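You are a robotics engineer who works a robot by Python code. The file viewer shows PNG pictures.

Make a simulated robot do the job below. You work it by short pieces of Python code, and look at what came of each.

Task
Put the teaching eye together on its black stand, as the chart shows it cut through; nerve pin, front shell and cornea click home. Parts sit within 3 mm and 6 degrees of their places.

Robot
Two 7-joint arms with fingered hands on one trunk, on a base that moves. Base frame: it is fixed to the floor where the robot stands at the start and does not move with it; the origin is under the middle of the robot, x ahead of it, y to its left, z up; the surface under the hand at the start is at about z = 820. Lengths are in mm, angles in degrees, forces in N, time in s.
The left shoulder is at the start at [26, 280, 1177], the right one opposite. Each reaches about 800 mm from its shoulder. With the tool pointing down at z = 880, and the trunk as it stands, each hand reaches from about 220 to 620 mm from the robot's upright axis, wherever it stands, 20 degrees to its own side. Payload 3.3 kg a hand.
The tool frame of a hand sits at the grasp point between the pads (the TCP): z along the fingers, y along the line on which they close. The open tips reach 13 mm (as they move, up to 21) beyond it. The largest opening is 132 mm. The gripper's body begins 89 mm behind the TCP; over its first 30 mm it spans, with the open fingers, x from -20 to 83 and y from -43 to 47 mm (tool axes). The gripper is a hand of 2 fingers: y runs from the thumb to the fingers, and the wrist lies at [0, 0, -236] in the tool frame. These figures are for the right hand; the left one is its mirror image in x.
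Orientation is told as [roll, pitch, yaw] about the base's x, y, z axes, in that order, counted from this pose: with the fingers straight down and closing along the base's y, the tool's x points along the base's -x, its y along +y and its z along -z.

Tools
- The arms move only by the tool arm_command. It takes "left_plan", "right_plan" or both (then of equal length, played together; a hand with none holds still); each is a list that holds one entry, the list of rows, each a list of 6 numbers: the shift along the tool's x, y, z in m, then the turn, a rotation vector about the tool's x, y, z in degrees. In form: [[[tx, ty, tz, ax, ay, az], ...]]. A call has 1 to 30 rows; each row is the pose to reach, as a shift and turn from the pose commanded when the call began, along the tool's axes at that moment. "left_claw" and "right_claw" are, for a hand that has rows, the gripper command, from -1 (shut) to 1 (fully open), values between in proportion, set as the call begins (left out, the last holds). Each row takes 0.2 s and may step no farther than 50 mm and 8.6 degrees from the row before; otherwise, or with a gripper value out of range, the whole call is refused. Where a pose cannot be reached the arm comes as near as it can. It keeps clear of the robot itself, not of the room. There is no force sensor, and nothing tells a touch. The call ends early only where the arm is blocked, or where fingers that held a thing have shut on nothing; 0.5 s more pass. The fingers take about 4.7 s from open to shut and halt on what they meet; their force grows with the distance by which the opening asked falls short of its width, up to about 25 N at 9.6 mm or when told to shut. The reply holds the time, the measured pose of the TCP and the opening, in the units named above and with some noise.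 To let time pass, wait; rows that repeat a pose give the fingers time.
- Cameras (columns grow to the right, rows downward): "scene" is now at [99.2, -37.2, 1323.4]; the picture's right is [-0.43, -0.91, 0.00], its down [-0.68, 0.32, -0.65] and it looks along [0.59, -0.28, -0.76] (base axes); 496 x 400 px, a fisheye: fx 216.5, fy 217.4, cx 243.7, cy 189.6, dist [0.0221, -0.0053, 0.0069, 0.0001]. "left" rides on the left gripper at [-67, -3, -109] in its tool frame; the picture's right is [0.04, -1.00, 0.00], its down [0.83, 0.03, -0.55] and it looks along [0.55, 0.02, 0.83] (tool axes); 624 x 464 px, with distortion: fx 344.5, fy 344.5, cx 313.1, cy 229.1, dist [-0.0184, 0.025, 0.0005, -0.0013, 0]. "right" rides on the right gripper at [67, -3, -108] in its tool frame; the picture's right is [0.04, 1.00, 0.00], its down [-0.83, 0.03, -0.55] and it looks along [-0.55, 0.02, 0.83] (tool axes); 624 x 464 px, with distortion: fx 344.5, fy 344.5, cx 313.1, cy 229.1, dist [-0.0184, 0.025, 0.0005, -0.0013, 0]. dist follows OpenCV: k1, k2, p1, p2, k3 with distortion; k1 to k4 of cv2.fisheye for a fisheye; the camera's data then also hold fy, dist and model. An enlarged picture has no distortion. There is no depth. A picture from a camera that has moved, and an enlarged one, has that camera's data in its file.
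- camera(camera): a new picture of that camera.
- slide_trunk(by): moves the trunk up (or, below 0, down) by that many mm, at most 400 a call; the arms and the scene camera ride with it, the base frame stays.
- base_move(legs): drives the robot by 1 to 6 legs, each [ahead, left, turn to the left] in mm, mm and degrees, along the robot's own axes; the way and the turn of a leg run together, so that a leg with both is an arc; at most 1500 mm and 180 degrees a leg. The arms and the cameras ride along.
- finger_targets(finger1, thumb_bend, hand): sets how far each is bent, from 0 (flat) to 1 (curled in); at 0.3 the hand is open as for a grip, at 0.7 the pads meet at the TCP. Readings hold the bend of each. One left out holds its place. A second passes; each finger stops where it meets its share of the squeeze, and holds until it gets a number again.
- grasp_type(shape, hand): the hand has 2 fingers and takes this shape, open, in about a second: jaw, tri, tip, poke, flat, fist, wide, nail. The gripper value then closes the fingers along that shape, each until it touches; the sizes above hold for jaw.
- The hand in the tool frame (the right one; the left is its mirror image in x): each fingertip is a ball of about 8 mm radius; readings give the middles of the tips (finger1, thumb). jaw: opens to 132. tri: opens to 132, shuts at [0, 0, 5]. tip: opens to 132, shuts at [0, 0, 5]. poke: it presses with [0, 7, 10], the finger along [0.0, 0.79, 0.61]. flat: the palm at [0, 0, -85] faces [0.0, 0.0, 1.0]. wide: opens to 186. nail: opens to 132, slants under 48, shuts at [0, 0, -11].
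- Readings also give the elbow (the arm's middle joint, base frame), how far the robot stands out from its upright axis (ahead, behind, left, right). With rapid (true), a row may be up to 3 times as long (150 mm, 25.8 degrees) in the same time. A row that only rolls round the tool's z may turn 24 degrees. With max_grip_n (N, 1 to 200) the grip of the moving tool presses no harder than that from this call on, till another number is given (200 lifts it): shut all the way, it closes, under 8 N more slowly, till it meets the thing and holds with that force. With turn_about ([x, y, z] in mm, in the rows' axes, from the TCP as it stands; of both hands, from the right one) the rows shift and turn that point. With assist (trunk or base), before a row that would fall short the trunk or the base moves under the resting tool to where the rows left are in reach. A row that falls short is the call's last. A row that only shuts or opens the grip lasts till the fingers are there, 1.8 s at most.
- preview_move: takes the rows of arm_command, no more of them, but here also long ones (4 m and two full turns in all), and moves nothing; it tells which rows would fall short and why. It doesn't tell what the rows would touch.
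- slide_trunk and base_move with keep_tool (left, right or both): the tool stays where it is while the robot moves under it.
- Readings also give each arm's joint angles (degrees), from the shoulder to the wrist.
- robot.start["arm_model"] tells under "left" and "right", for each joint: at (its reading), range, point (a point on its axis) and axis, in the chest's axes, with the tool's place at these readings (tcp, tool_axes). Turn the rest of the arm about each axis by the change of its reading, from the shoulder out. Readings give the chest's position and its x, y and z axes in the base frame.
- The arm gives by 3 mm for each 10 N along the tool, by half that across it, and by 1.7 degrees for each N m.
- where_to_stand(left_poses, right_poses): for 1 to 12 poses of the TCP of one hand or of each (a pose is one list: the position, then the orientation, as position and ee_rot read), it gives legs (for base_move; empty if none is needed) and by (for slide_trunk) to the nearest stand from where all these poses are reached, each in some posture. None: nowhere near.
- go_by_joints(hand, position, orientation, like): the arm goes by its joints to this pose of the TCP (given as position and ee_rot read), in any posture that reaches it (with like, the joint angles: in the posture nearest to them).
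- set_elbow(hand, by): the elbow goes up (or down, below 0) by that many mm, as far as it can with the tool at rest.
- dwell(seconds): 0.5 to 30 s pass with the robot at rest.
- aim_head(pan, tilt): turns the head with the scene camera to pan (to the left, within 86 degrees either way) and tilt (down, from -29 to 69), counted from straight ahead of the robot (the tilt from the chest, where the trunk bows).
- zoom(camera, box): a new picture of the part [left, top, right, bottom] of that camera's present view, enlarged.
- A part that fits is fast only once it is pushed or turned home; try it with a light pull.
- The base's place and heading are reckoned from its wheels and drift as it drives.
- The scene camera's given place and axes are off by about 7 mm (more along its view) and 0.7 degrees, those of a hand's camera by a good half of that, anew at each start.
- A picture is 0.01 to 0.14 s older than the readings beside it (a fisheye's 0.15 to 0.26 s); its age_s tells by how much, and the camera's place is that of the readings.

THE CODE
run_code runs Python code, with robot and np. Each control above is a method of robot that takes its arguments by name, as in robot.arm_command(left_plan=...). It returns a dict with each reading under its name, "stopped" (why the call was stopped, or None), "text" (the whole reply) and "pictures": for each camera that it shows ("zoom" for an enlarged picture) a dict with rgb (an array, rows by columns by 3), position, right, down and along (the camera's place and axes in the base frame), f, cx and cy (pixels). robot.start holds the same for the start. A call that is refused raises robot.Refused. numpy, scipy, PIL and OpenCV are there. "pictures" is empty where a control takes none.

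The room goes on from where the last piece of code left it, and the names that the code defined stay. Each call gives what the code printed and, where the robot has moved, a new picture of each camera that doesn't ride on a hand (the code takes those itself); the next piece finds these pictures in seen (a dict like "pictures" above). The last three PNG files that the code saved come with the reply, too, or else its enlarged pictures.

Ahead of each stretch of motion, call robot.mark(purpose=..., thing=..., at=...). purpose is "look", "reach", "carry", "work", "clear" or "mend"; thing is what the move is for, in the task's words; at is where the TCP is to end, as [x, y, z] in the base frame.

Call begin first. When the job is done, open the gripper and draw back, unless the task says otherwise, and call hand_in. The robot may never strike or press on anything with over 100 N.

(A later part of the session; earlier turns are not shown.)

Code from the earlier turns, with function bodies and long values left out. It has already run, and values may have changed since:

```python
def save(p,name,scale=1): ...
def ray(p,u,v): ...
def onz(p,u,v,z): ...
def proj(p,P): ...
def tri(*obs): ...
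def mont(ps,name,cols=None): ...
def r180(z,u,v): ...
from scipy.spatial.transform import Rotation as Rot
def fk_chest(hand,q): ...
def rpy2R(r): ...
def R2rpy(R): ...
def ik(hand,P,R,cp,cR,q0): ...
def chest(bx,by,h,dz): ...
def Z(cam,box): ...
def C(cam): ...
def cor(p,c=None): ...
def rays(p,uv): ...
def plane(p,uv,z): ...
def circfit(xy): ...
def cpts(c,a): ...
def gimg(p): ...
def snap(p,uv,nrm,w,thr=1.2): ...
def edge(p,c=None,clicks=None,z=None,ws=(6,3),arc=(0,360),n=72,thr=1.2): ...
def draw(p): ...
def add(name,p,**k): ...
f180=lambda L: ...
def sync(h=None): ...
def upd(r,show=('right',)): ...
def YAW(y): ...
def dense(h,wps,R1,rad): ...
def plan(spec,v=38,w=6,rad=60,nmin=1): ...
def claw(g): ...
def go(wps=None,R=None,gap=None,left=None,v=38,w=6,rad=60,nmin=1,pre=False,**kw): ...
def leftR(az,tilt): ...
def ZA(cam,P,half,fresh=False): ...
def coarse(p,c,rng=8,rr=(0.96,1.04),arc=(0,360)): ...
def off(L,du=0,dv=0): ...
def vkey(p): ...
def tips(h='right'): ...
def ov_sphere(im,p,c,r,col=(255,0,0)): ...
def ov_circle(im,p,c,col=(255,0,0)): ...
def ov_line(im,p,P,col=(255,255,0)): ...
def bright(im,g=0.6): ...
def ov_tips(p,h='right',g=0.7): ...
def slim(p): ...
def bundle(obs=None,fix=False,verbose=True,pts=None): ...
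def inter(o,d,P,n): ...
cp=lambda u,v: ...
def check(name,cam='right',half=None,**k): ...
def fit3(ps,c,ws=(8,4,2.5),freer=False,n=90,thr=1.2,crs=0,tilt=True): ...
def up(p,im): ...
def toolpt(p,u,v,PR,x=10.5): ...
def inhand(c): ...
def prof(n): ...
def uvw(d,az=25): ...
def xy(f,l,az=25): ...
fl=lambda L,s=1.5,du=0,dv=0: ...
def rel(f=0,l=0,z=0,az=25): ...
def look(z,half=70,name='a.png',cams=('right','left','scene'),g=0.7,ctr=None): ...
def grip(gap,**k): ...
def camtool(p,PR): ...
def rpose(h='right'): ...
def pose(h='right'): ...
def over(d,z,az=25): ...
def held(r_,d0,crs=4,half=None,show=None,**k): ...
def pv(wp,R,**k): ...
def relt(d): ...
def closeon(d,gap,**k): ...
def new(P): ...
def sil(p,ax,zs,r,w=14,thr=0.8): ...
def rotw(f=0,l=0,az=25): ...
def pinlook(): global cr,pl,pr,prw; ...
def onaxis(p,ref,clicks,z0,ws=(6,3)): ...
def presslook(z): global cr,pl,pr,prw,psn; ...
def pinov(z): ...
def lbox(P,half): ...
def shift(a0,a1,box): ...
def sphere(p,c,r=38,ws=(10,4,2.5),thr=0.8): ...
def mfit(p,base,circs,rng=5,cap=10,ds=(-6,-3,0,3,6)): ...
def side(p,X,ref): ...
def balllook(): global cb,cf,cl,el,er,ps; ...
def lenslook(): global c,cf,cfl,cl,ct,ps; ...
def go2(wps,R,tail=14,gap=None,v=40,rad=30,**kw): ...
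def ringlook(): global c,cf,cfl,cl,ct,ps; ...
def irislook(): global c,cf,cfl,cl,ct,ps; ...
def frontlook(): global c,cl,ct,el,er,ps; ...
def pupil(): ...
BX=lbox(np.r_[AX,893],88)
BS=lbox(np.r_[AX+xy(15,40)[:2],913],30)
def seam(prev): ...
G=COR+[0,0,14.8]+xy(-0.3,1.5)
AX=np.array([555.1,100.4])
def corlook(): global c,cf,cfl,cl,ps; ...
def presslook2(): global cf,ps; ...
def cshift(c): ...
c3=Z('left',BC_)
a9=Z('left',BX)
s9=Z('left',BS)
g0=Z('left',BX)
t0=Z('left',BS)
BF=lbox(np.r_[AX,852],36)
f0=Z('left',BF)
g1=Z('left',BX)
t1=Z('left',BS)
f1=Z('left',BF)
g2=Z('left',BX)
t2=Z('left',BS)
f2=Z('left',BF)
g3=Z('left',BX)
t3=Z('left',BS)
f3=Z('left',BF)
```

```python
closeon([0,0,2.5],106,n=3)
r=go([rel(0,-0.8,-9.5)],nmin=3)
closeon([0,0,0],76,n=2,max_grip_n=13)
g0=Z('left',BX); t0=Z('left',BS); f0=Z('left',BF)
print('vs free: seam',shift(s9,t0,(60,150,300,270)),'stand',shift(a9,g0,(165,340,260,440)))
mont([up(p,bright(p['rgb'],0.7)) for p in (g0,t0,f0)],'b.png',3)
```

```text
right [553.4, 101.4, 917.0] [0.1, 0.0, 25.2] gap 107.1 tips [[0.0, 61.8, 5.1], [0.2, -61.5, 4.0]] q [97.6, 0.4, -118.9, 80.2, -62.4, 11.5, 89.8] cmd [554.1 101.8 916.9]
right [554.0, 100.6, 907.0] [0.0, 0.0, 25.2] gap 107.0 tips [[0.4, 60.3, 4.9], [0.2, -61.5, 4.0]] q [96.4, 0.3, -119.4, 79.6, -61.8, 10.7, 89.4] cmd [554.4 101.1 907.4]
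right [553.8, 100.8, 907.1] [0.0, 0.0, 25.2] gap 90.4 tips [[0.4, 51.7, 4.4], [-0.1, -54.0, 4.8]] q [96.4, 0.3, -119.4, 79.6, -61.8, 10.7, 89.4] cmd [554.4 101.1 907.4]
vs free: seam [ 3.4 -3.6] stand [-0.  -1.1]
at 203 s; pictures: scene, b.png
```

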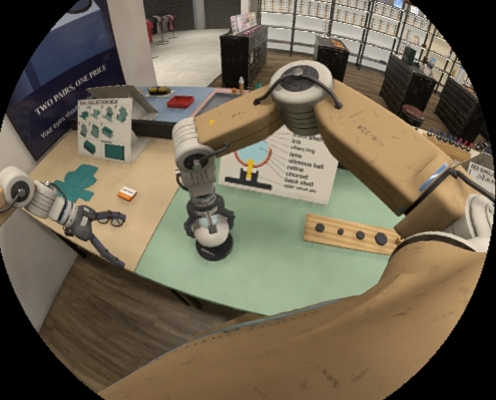

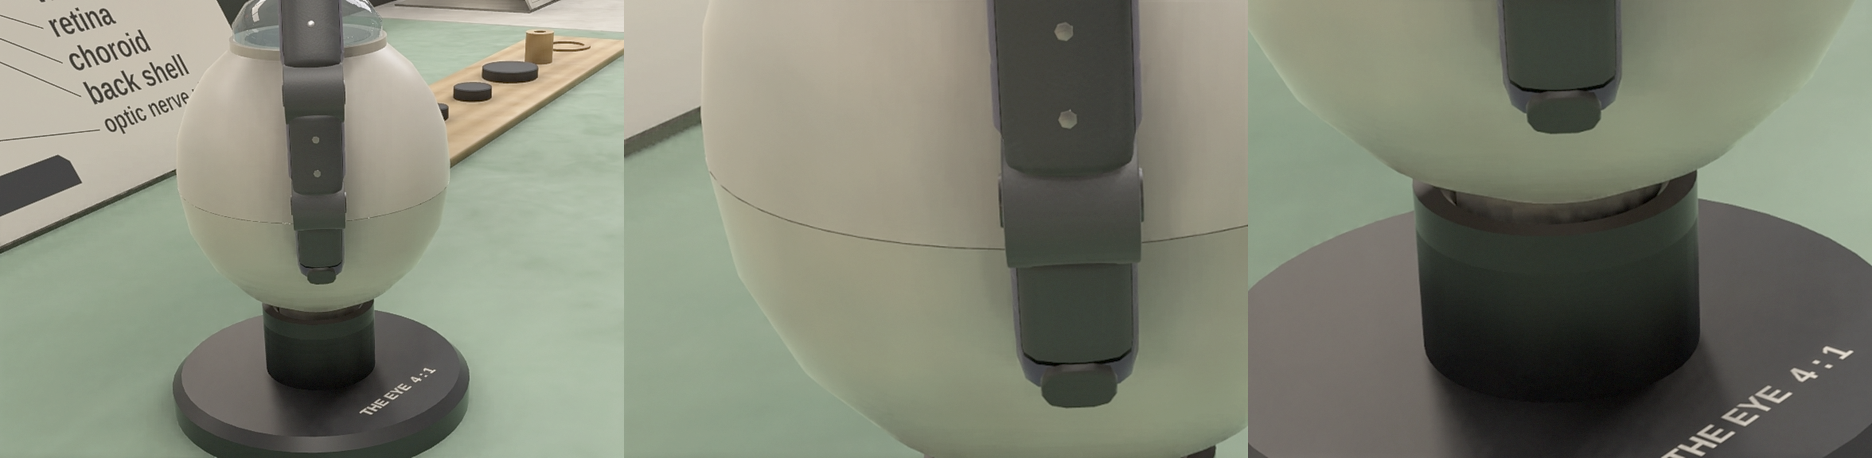

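```python
r=go([rel(z=7)],v=1.1)
g1=Z('left',BX); t1=Z('left',BS); f1=Z('left',BF)
print('seam',shift(t0,t1,(60,150,300,270)),'collar',shift(g0,g1,(222,25,270,60)),'stand',shift(f0,f1,(400,330,620,450)),shift(g0,g1,(165,340,260,440)),'bg',shift(g0,g1,(520,10,600,60)))
mont([up(p,bright(p['rgb'],0.7)) for p in (g0,t0,f0,g1,t1,f1)],'b.png',3)
```

```text
right [553.5, 99.4, 910.6] [0.1, 0.0, 25.2] gap 89.6 tips [[-0.2, 52.2, 5.6], [-0.1, -54.0, 4.8]] q [96.8, 0.6, -119.0, 80.2, -62.2, 10.7, 89.6] cmd [554.4 101.1 914.4]
seam [ -3.1 -10.4] collar [-2.5 -4.2] stand [11.9 -9.8] [ 5.  -1.6] bg [ 0.3 -0.1]
at 205 s; pictures: scene, b.png
```

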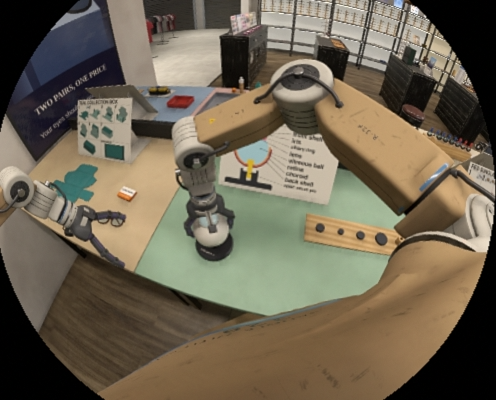

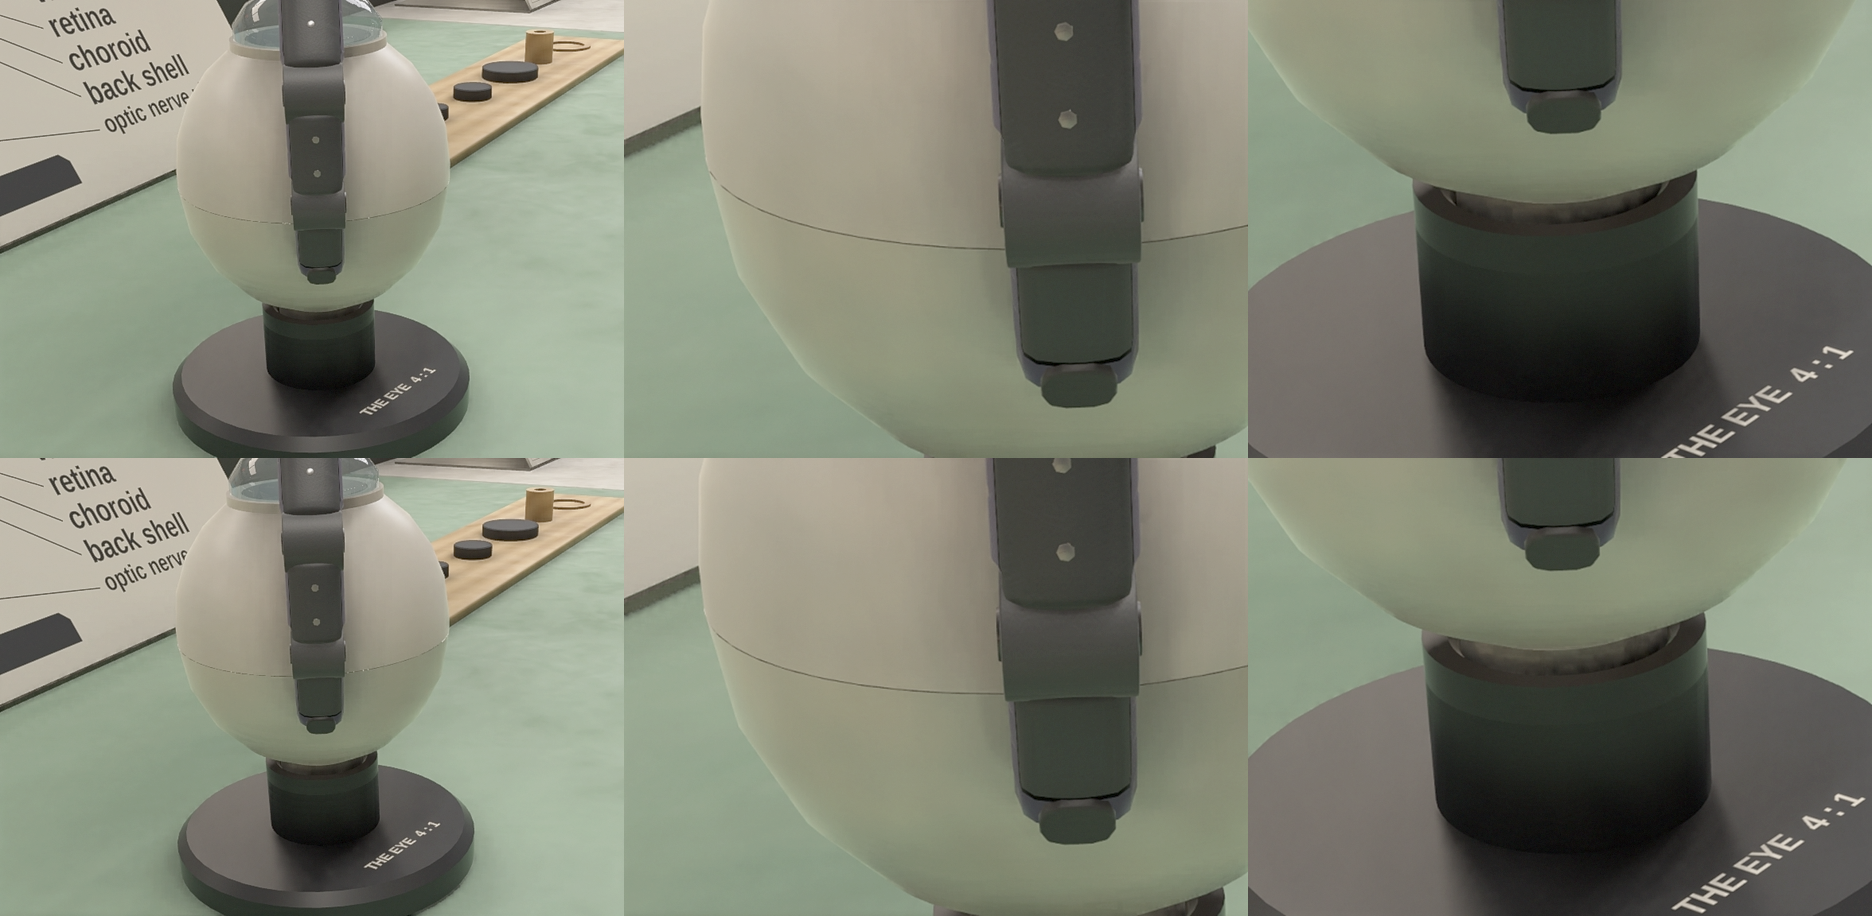

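```python
r=go([rel(z=-6.5)],v=2)
grip(114,max_grip_n=8)
ps=look(935,70)
cf=mfit(ps[0],np.r_[AX+[-1,-2],964.5],[(0,21.75),(0,27.5),(-3.3,27.5,1)],ds=(-3,-2,-1,0,1,2,3),rng=3.5); e=inhand(cf); print(cf,e)
k=fit3([ps[0]],np.r_[cf,21.75],ws=(4,2),thr=0.5)
G=relt([e[0],e[1]+0.6,0]); G[2]=976.3
robot.mark(purpose='work',thing='cornea',at=[float(x) for x in G])
r=go([G],v=16,gap=70)
AX=G[:2]+xy(0,-0.6)[:2]
ps=look(968,40)
cf=mfit(ps[0],np.r_[AX,964.5],[(0,21.75),(0,27.5),(-3.3,27.5,1)],ds=(-3,-2,-1,0,1,2,3),rng=3.5); e=inhand(cf); print(cf,e)
```

```text
right [554.7, 101.2, 908.2] [0.1, 0.0, 25.2] gap 89.5 tips [[0.6, 52.2, 4.8], [-0.1, -54.0, 4.8]] q [96.3, 0.3, -119.2, 79.4, -62.0, 10.6, 89.2] cmd [554.4 101.1 907.9]
right [554.4, 101.5, 908.2] [0.1, 0.0, 25.2] gap 114.6 tips [[0.4, 65.5, 5.5], [0.3, -65.7, 4.8]] q [96.3, 0.2, -119.2, 79.2, -62.0, 10.7, 89.2] cmd [554.4 101.1 907.9]
[555.3  99.5 964.4] [ -0.6  -1.2 -55.5]
Traceback (most recent call last):
  File "code115", line 5, in <module>
    k=fit3([ps[0]],np.r_[cf,21.75],ws=(4,2),thr=0.5)
  File "code18", line 22, in fit3
    uv=proj(q,c3(c,a)); t=proj(q,c3(c,a+.01))-uv; t/=np.linalg.norm(t,axis=1)[:,None]
              ~~^^^^^
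TypeError: 'dict' object is not callable
at 207 s; pictures: scene, a.png
```

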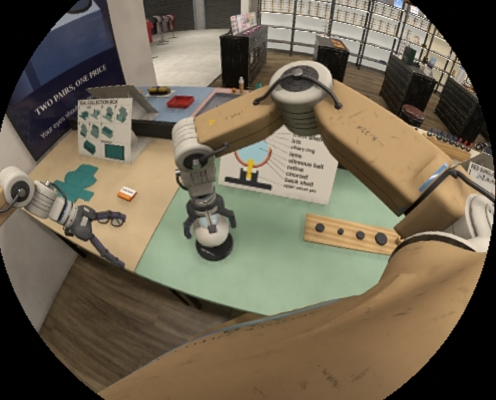

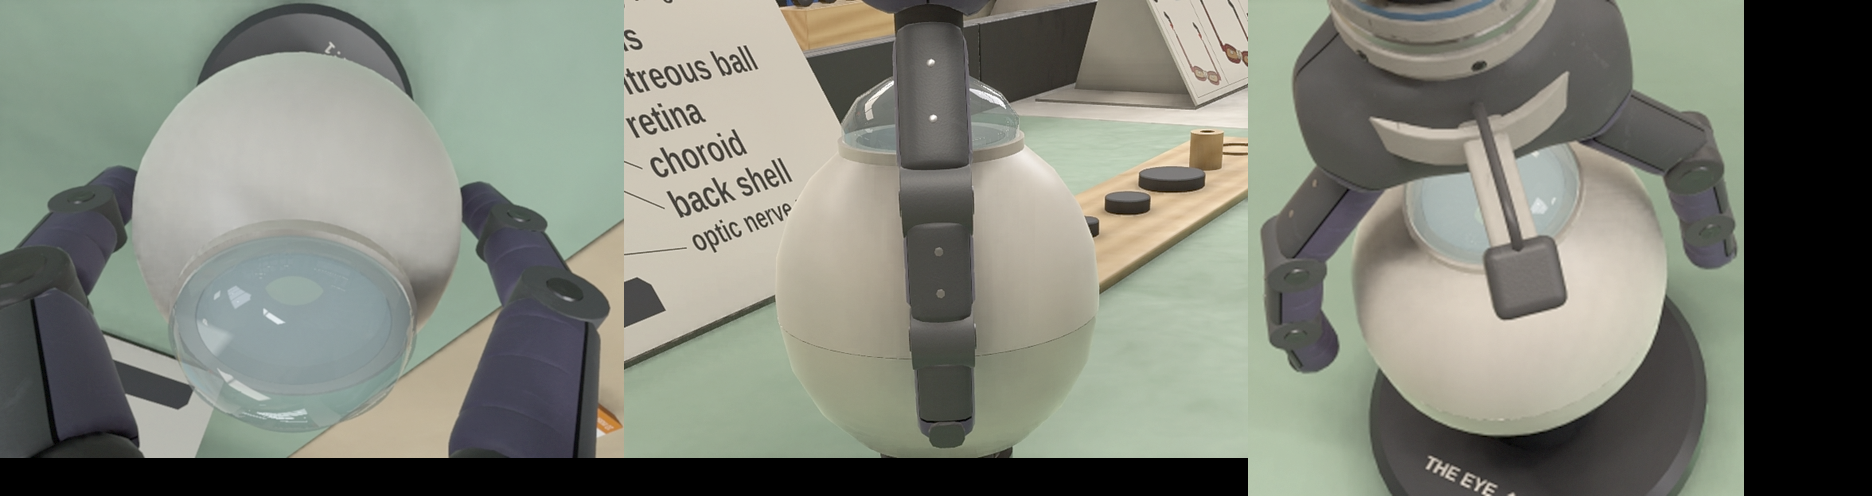

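```python
cor3=c3
def c3(c,a):
    Rm=Rot.from_rotvec(np.radians([c[4],c[5],0])).as_matrix()
    return np.array(c[:3])+np.c_[c[3]*np.cos(a),c[3]*np.sin(a),0*a]@Rm.T
G=relt([e[0],e[1]+0.6,0]); G[2]=976.5
robot.mark(purpose='work',thing='cornea',at=[float(x) for x in G])
r=go([G],v=22,gap=106)
AX=G[:2]+xy(0,-0.6)[:2]
ps=look(968,40)
cf=mfit(ps[0],np.r_[AX,964.5],[(0,21.75),(0,27.5),(-3.3,27.5,1)],ds=(-3,-2,-1,0,1,2,3),rng=3.5); e=inhand(cf); print(cf,e)
k=fit3([ps[0]],np.r_[cf,21.75],ws=(4,2),thr=0.5); print(inhand(k))
```

```text
right [554.7, 99.4, 977.5] [0.1, 0.0, 25.2] gap 106.3 tips [[-0.4, 61.4, 6.0], [-0.1, -62.3, 5.0]] q [105.6, 2.3, -115.5, 84.6, -66.3, 17.0, 91.6] cmd [555.3 100.8 976.5]
[554.7  99.5 966.2] [ 1.2 -0.5 12.8]
fit [554.3  99.4 966.9  21.8  -0.2   0. ] [('right', 90, 0.1)]
[ 1.6 -0.4 12.1]
at 208 s; pictures: scene, a.png
```

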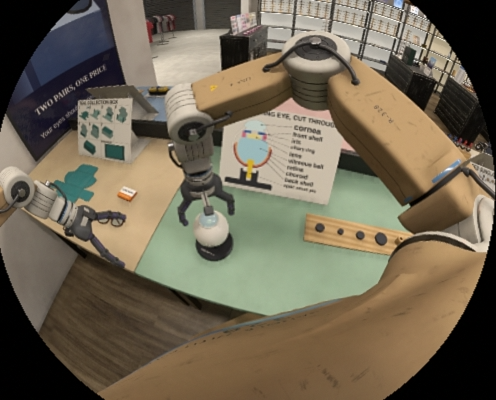

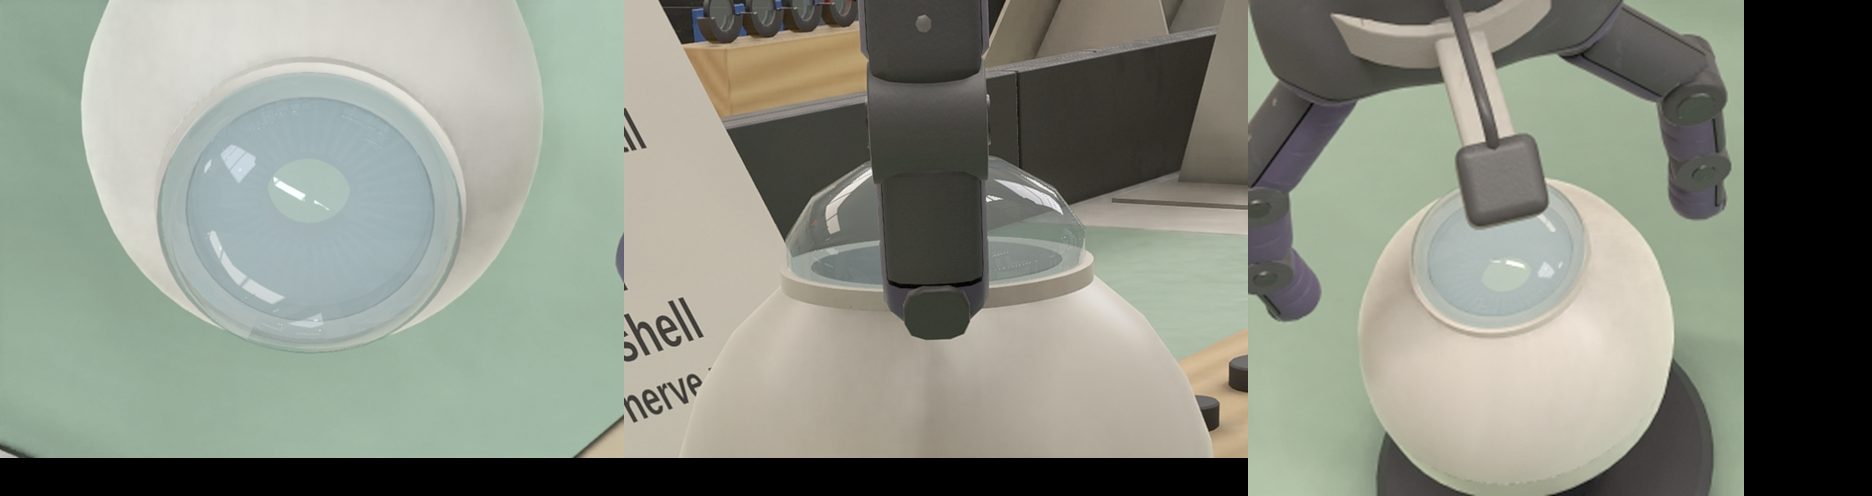

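```python
closeon([0.8,0.1,0],44,n=4)
BC2=lbox(np.r_[AX,966],30)
g0=Z('left',BX); t0=Z('left',BS); h0=Z('left',BC2); r0=ZA('right',np.r_[AX,968],36)
r=go([rel(z=2.2)],v=0.9)
g1=Z('left',BX); t1=Z('left',BS); h1=Z('left',BC2); r1=ZA('right',np.r_[AX,968],36)
print('finger',shift(h0,h1,(240,200,400,330)),'cornea',shift(h0,h1,(110,130,220,215)),'collar',shift(h0,h1,(40,262,220,380)),'seam',shift(t0,t1,(60,150,300,270)),'stand',shift(g0,g1,(165,340,260,440)))
mont([up(p,bright(p['rgb'],0.8)) for p in (h0,t0,r0,h1,t1,r1)],'b.png',3)
```

```text
right [554.0, 101.0, 976.3] [0.0, 0.0, 25.2] gap 44.8 tips [[0.9, 29.0, 5.0], [0.2, -32.0, 4.8]] q [105.6, 2.0, -115.5, 84.6, -66.4, 17.0, 91.7] cmd [554.5 100.5 976.5]
right [553.1, 100.4, 978.8] [0.1, 0.0, 25.2] gap 43.8 tips [[-0.4, 27.0, 4.8], [0.2, -32.0, 4.8]] q [105.8, 2.4, -115.2, 85.2, -66.6, 17.0, 91.9] cmd [554.5 100.5 978.7]
finger [  6.1 -26.6] cornea [ 4.2 -1.7] collar [ 4.2 -2.9] seam [ 1.5 -3.9] stand [0.1 0. ]
at 212 s; pictures: scene, b.png
```

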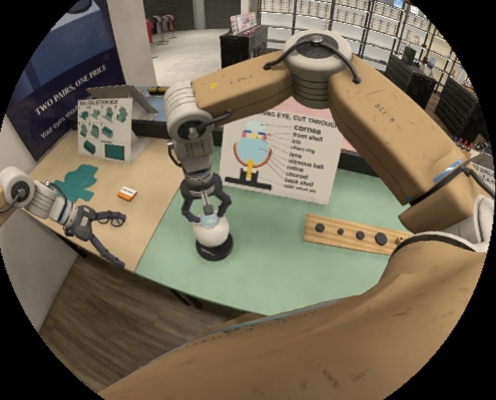

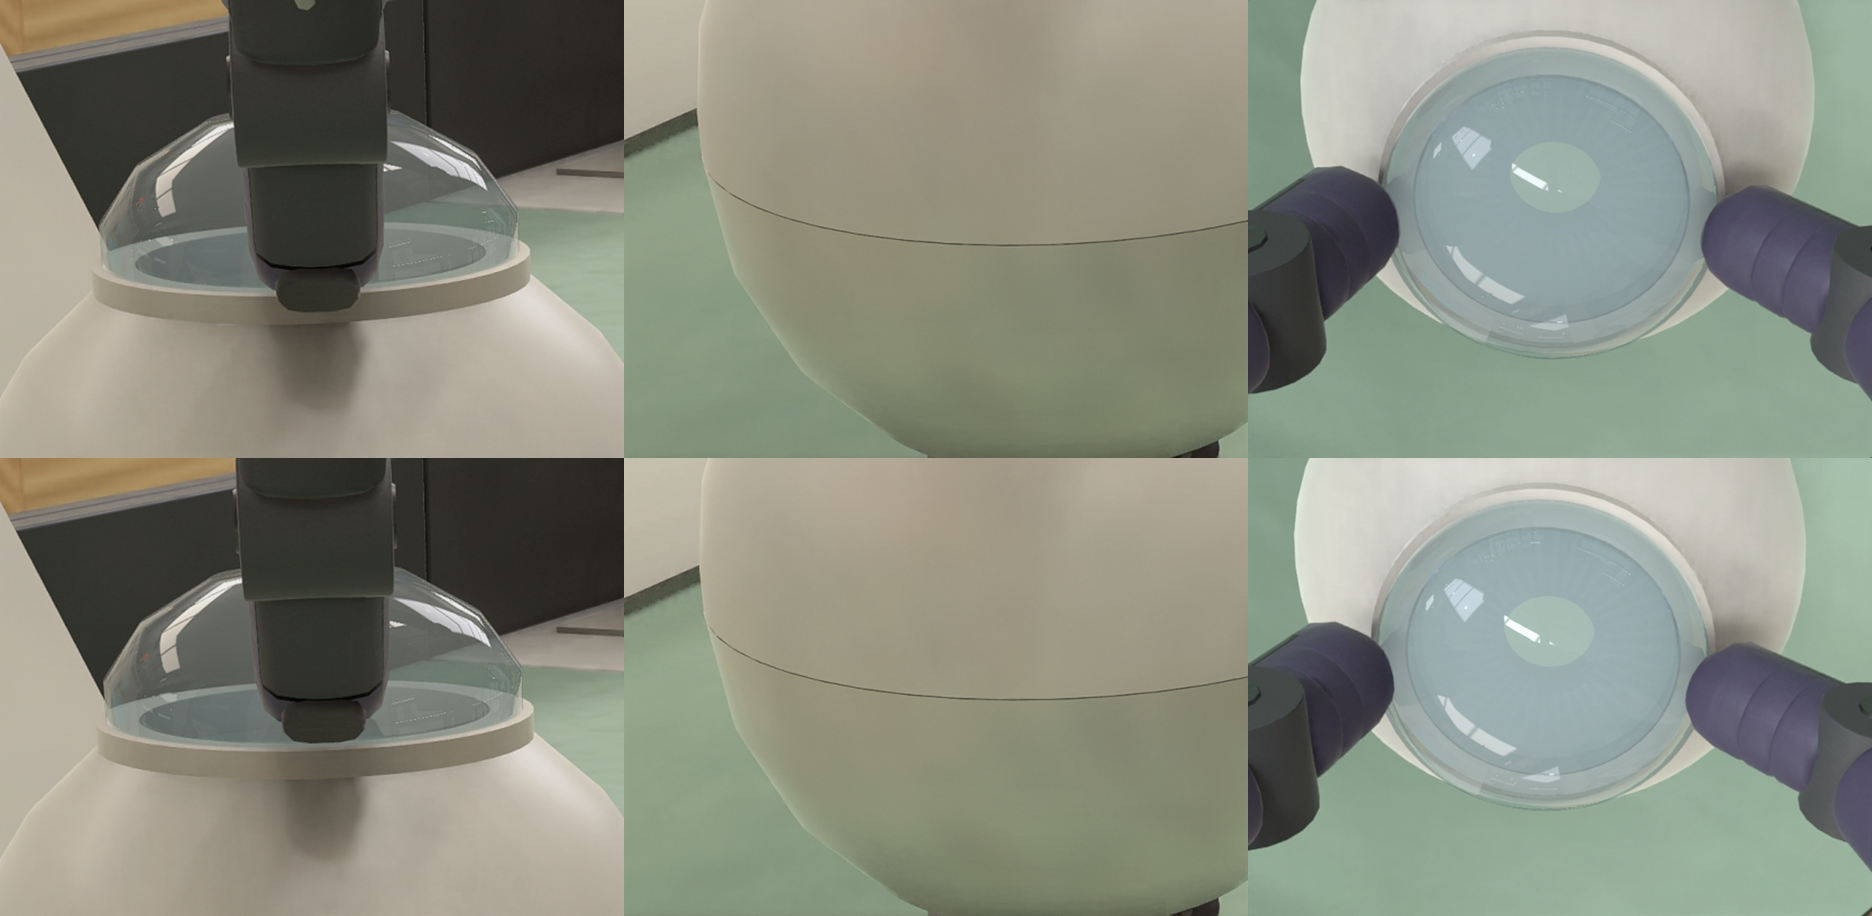

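```python
robot.mark(purpose='clear',thing='cornea',at=[560,-70,1040])
grip(66)
r=go([rel(z=62),[560,-70,1040]],v=32,rad=28,gap=132)
pl=ZA('left',np.r_[AX,900],95); psn=ZA('scene',np.r_[AX,905],85); pt=ZA('scene',np.r_[AX,960],36); plt_=ZA('left',np.r_[AX,965],32)
for p in (pl,psn):
    st=mfit(p,np.r_[AX,820.3],[(0,60,1),(10,60,1),(14,56,1)],ds=(0,),rng=4)
    co=mfit(p,st+[0,0,143.3],[(0,21.75),(0,27.5),(-3.3,27.5,1)],ds=(0,),rng=4)
    print(p['cam'],st,co,'side',side(p,co,st),'h',co[2]-st[2])
co=fit3([pt],np.r_[co,21.75],ws=(4,2),thr=0.5)
ir=mfit(pt,co[:3]-[0,0,14.8],[(5.5,7.9),(0,7.9)],ds=(0,),rng=3); print('iris vs collar',uvw(ir[:2]-co[:2]),ir[2]-co[2])
mont([up(p,p['rgb']) for p in (pl,psn,plt_,pt)],'a.png',2)
save(Z('scene',[150,80,420,320]),'b.png',1.6)
```

```text
right [553.2, 100.3, 978.7] [0.1, 0.0, 25.2] gap 64.9 tips [[-0.5, 40.6, 4.8], [-0.4, -41.3, 4.7]] q [105.8, 2.4, -115.2, 85.2, -66.6, 17.0, 91.9] cmd [554.5 100.5 978.7]
right [559.5, -70.1, 1040.3] [0.1, 0.0, 25.2] gap 130.9 tips [[-0.4, 74.5, 5.4], [-0.1, -74.6, 4.1]] q [121.1, 34.5, -115.0, 127.7, -69.4, 15.4, 99.5] cmd [ 560.  -70. 1040.]
left [553.6 100.1 819. ] [554.3 100.4 962.4] side 0.7671249632971292 h 143.31802812279795
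scene [554.7 100.1 819.5] [555.1 100.5 963.3] side 0.1728226457509297 h 143.728544155603
fit [551.4  98.7 969.5  21.8   0.1   0. ] [('scene', 90, 0.08)]
iris vs collar [ 0.  -0.7] -14.59801948457391
at 217 s; pictures: scene, a.png, b.png
```

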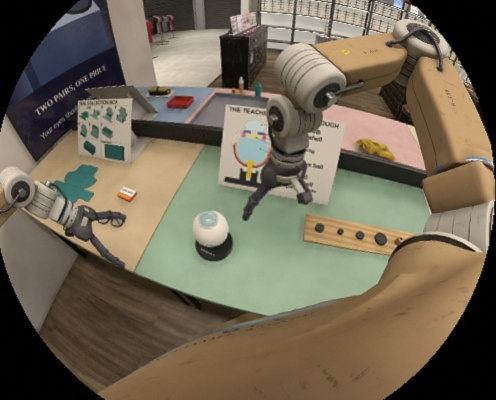

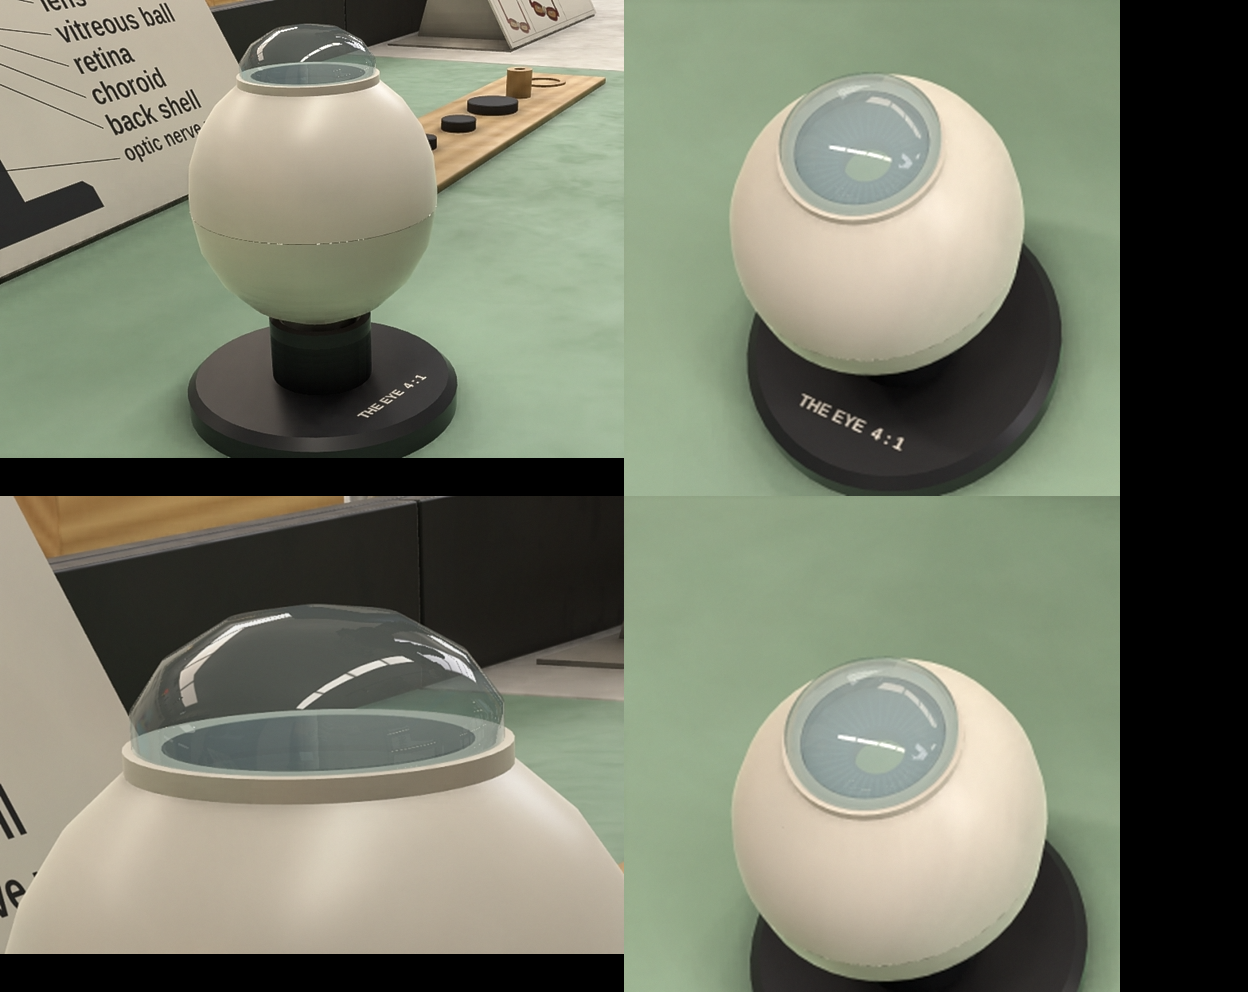

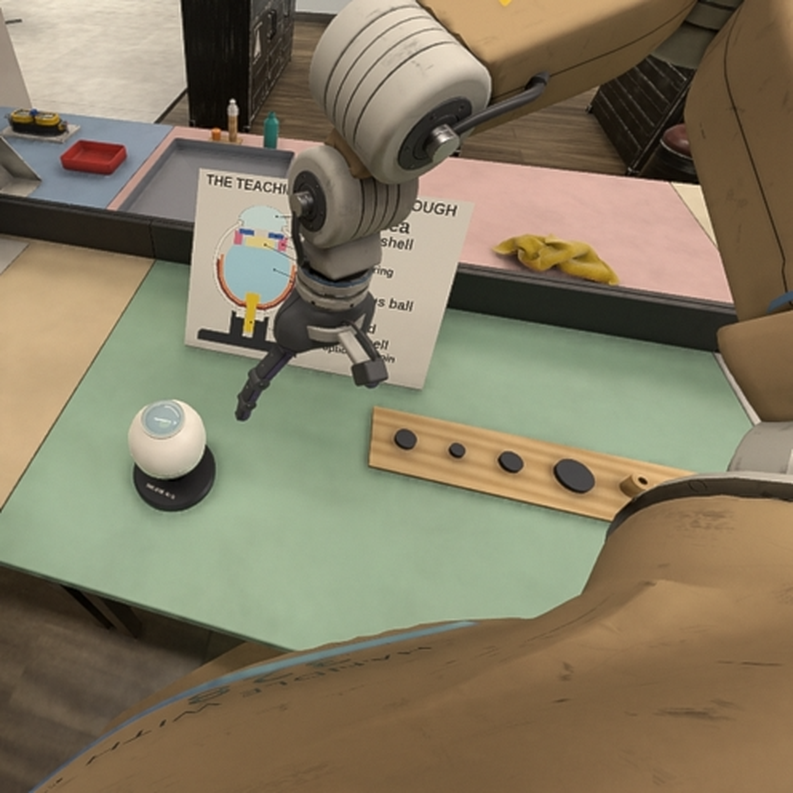

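Request:
hand_in()

```text
Handed in.
```

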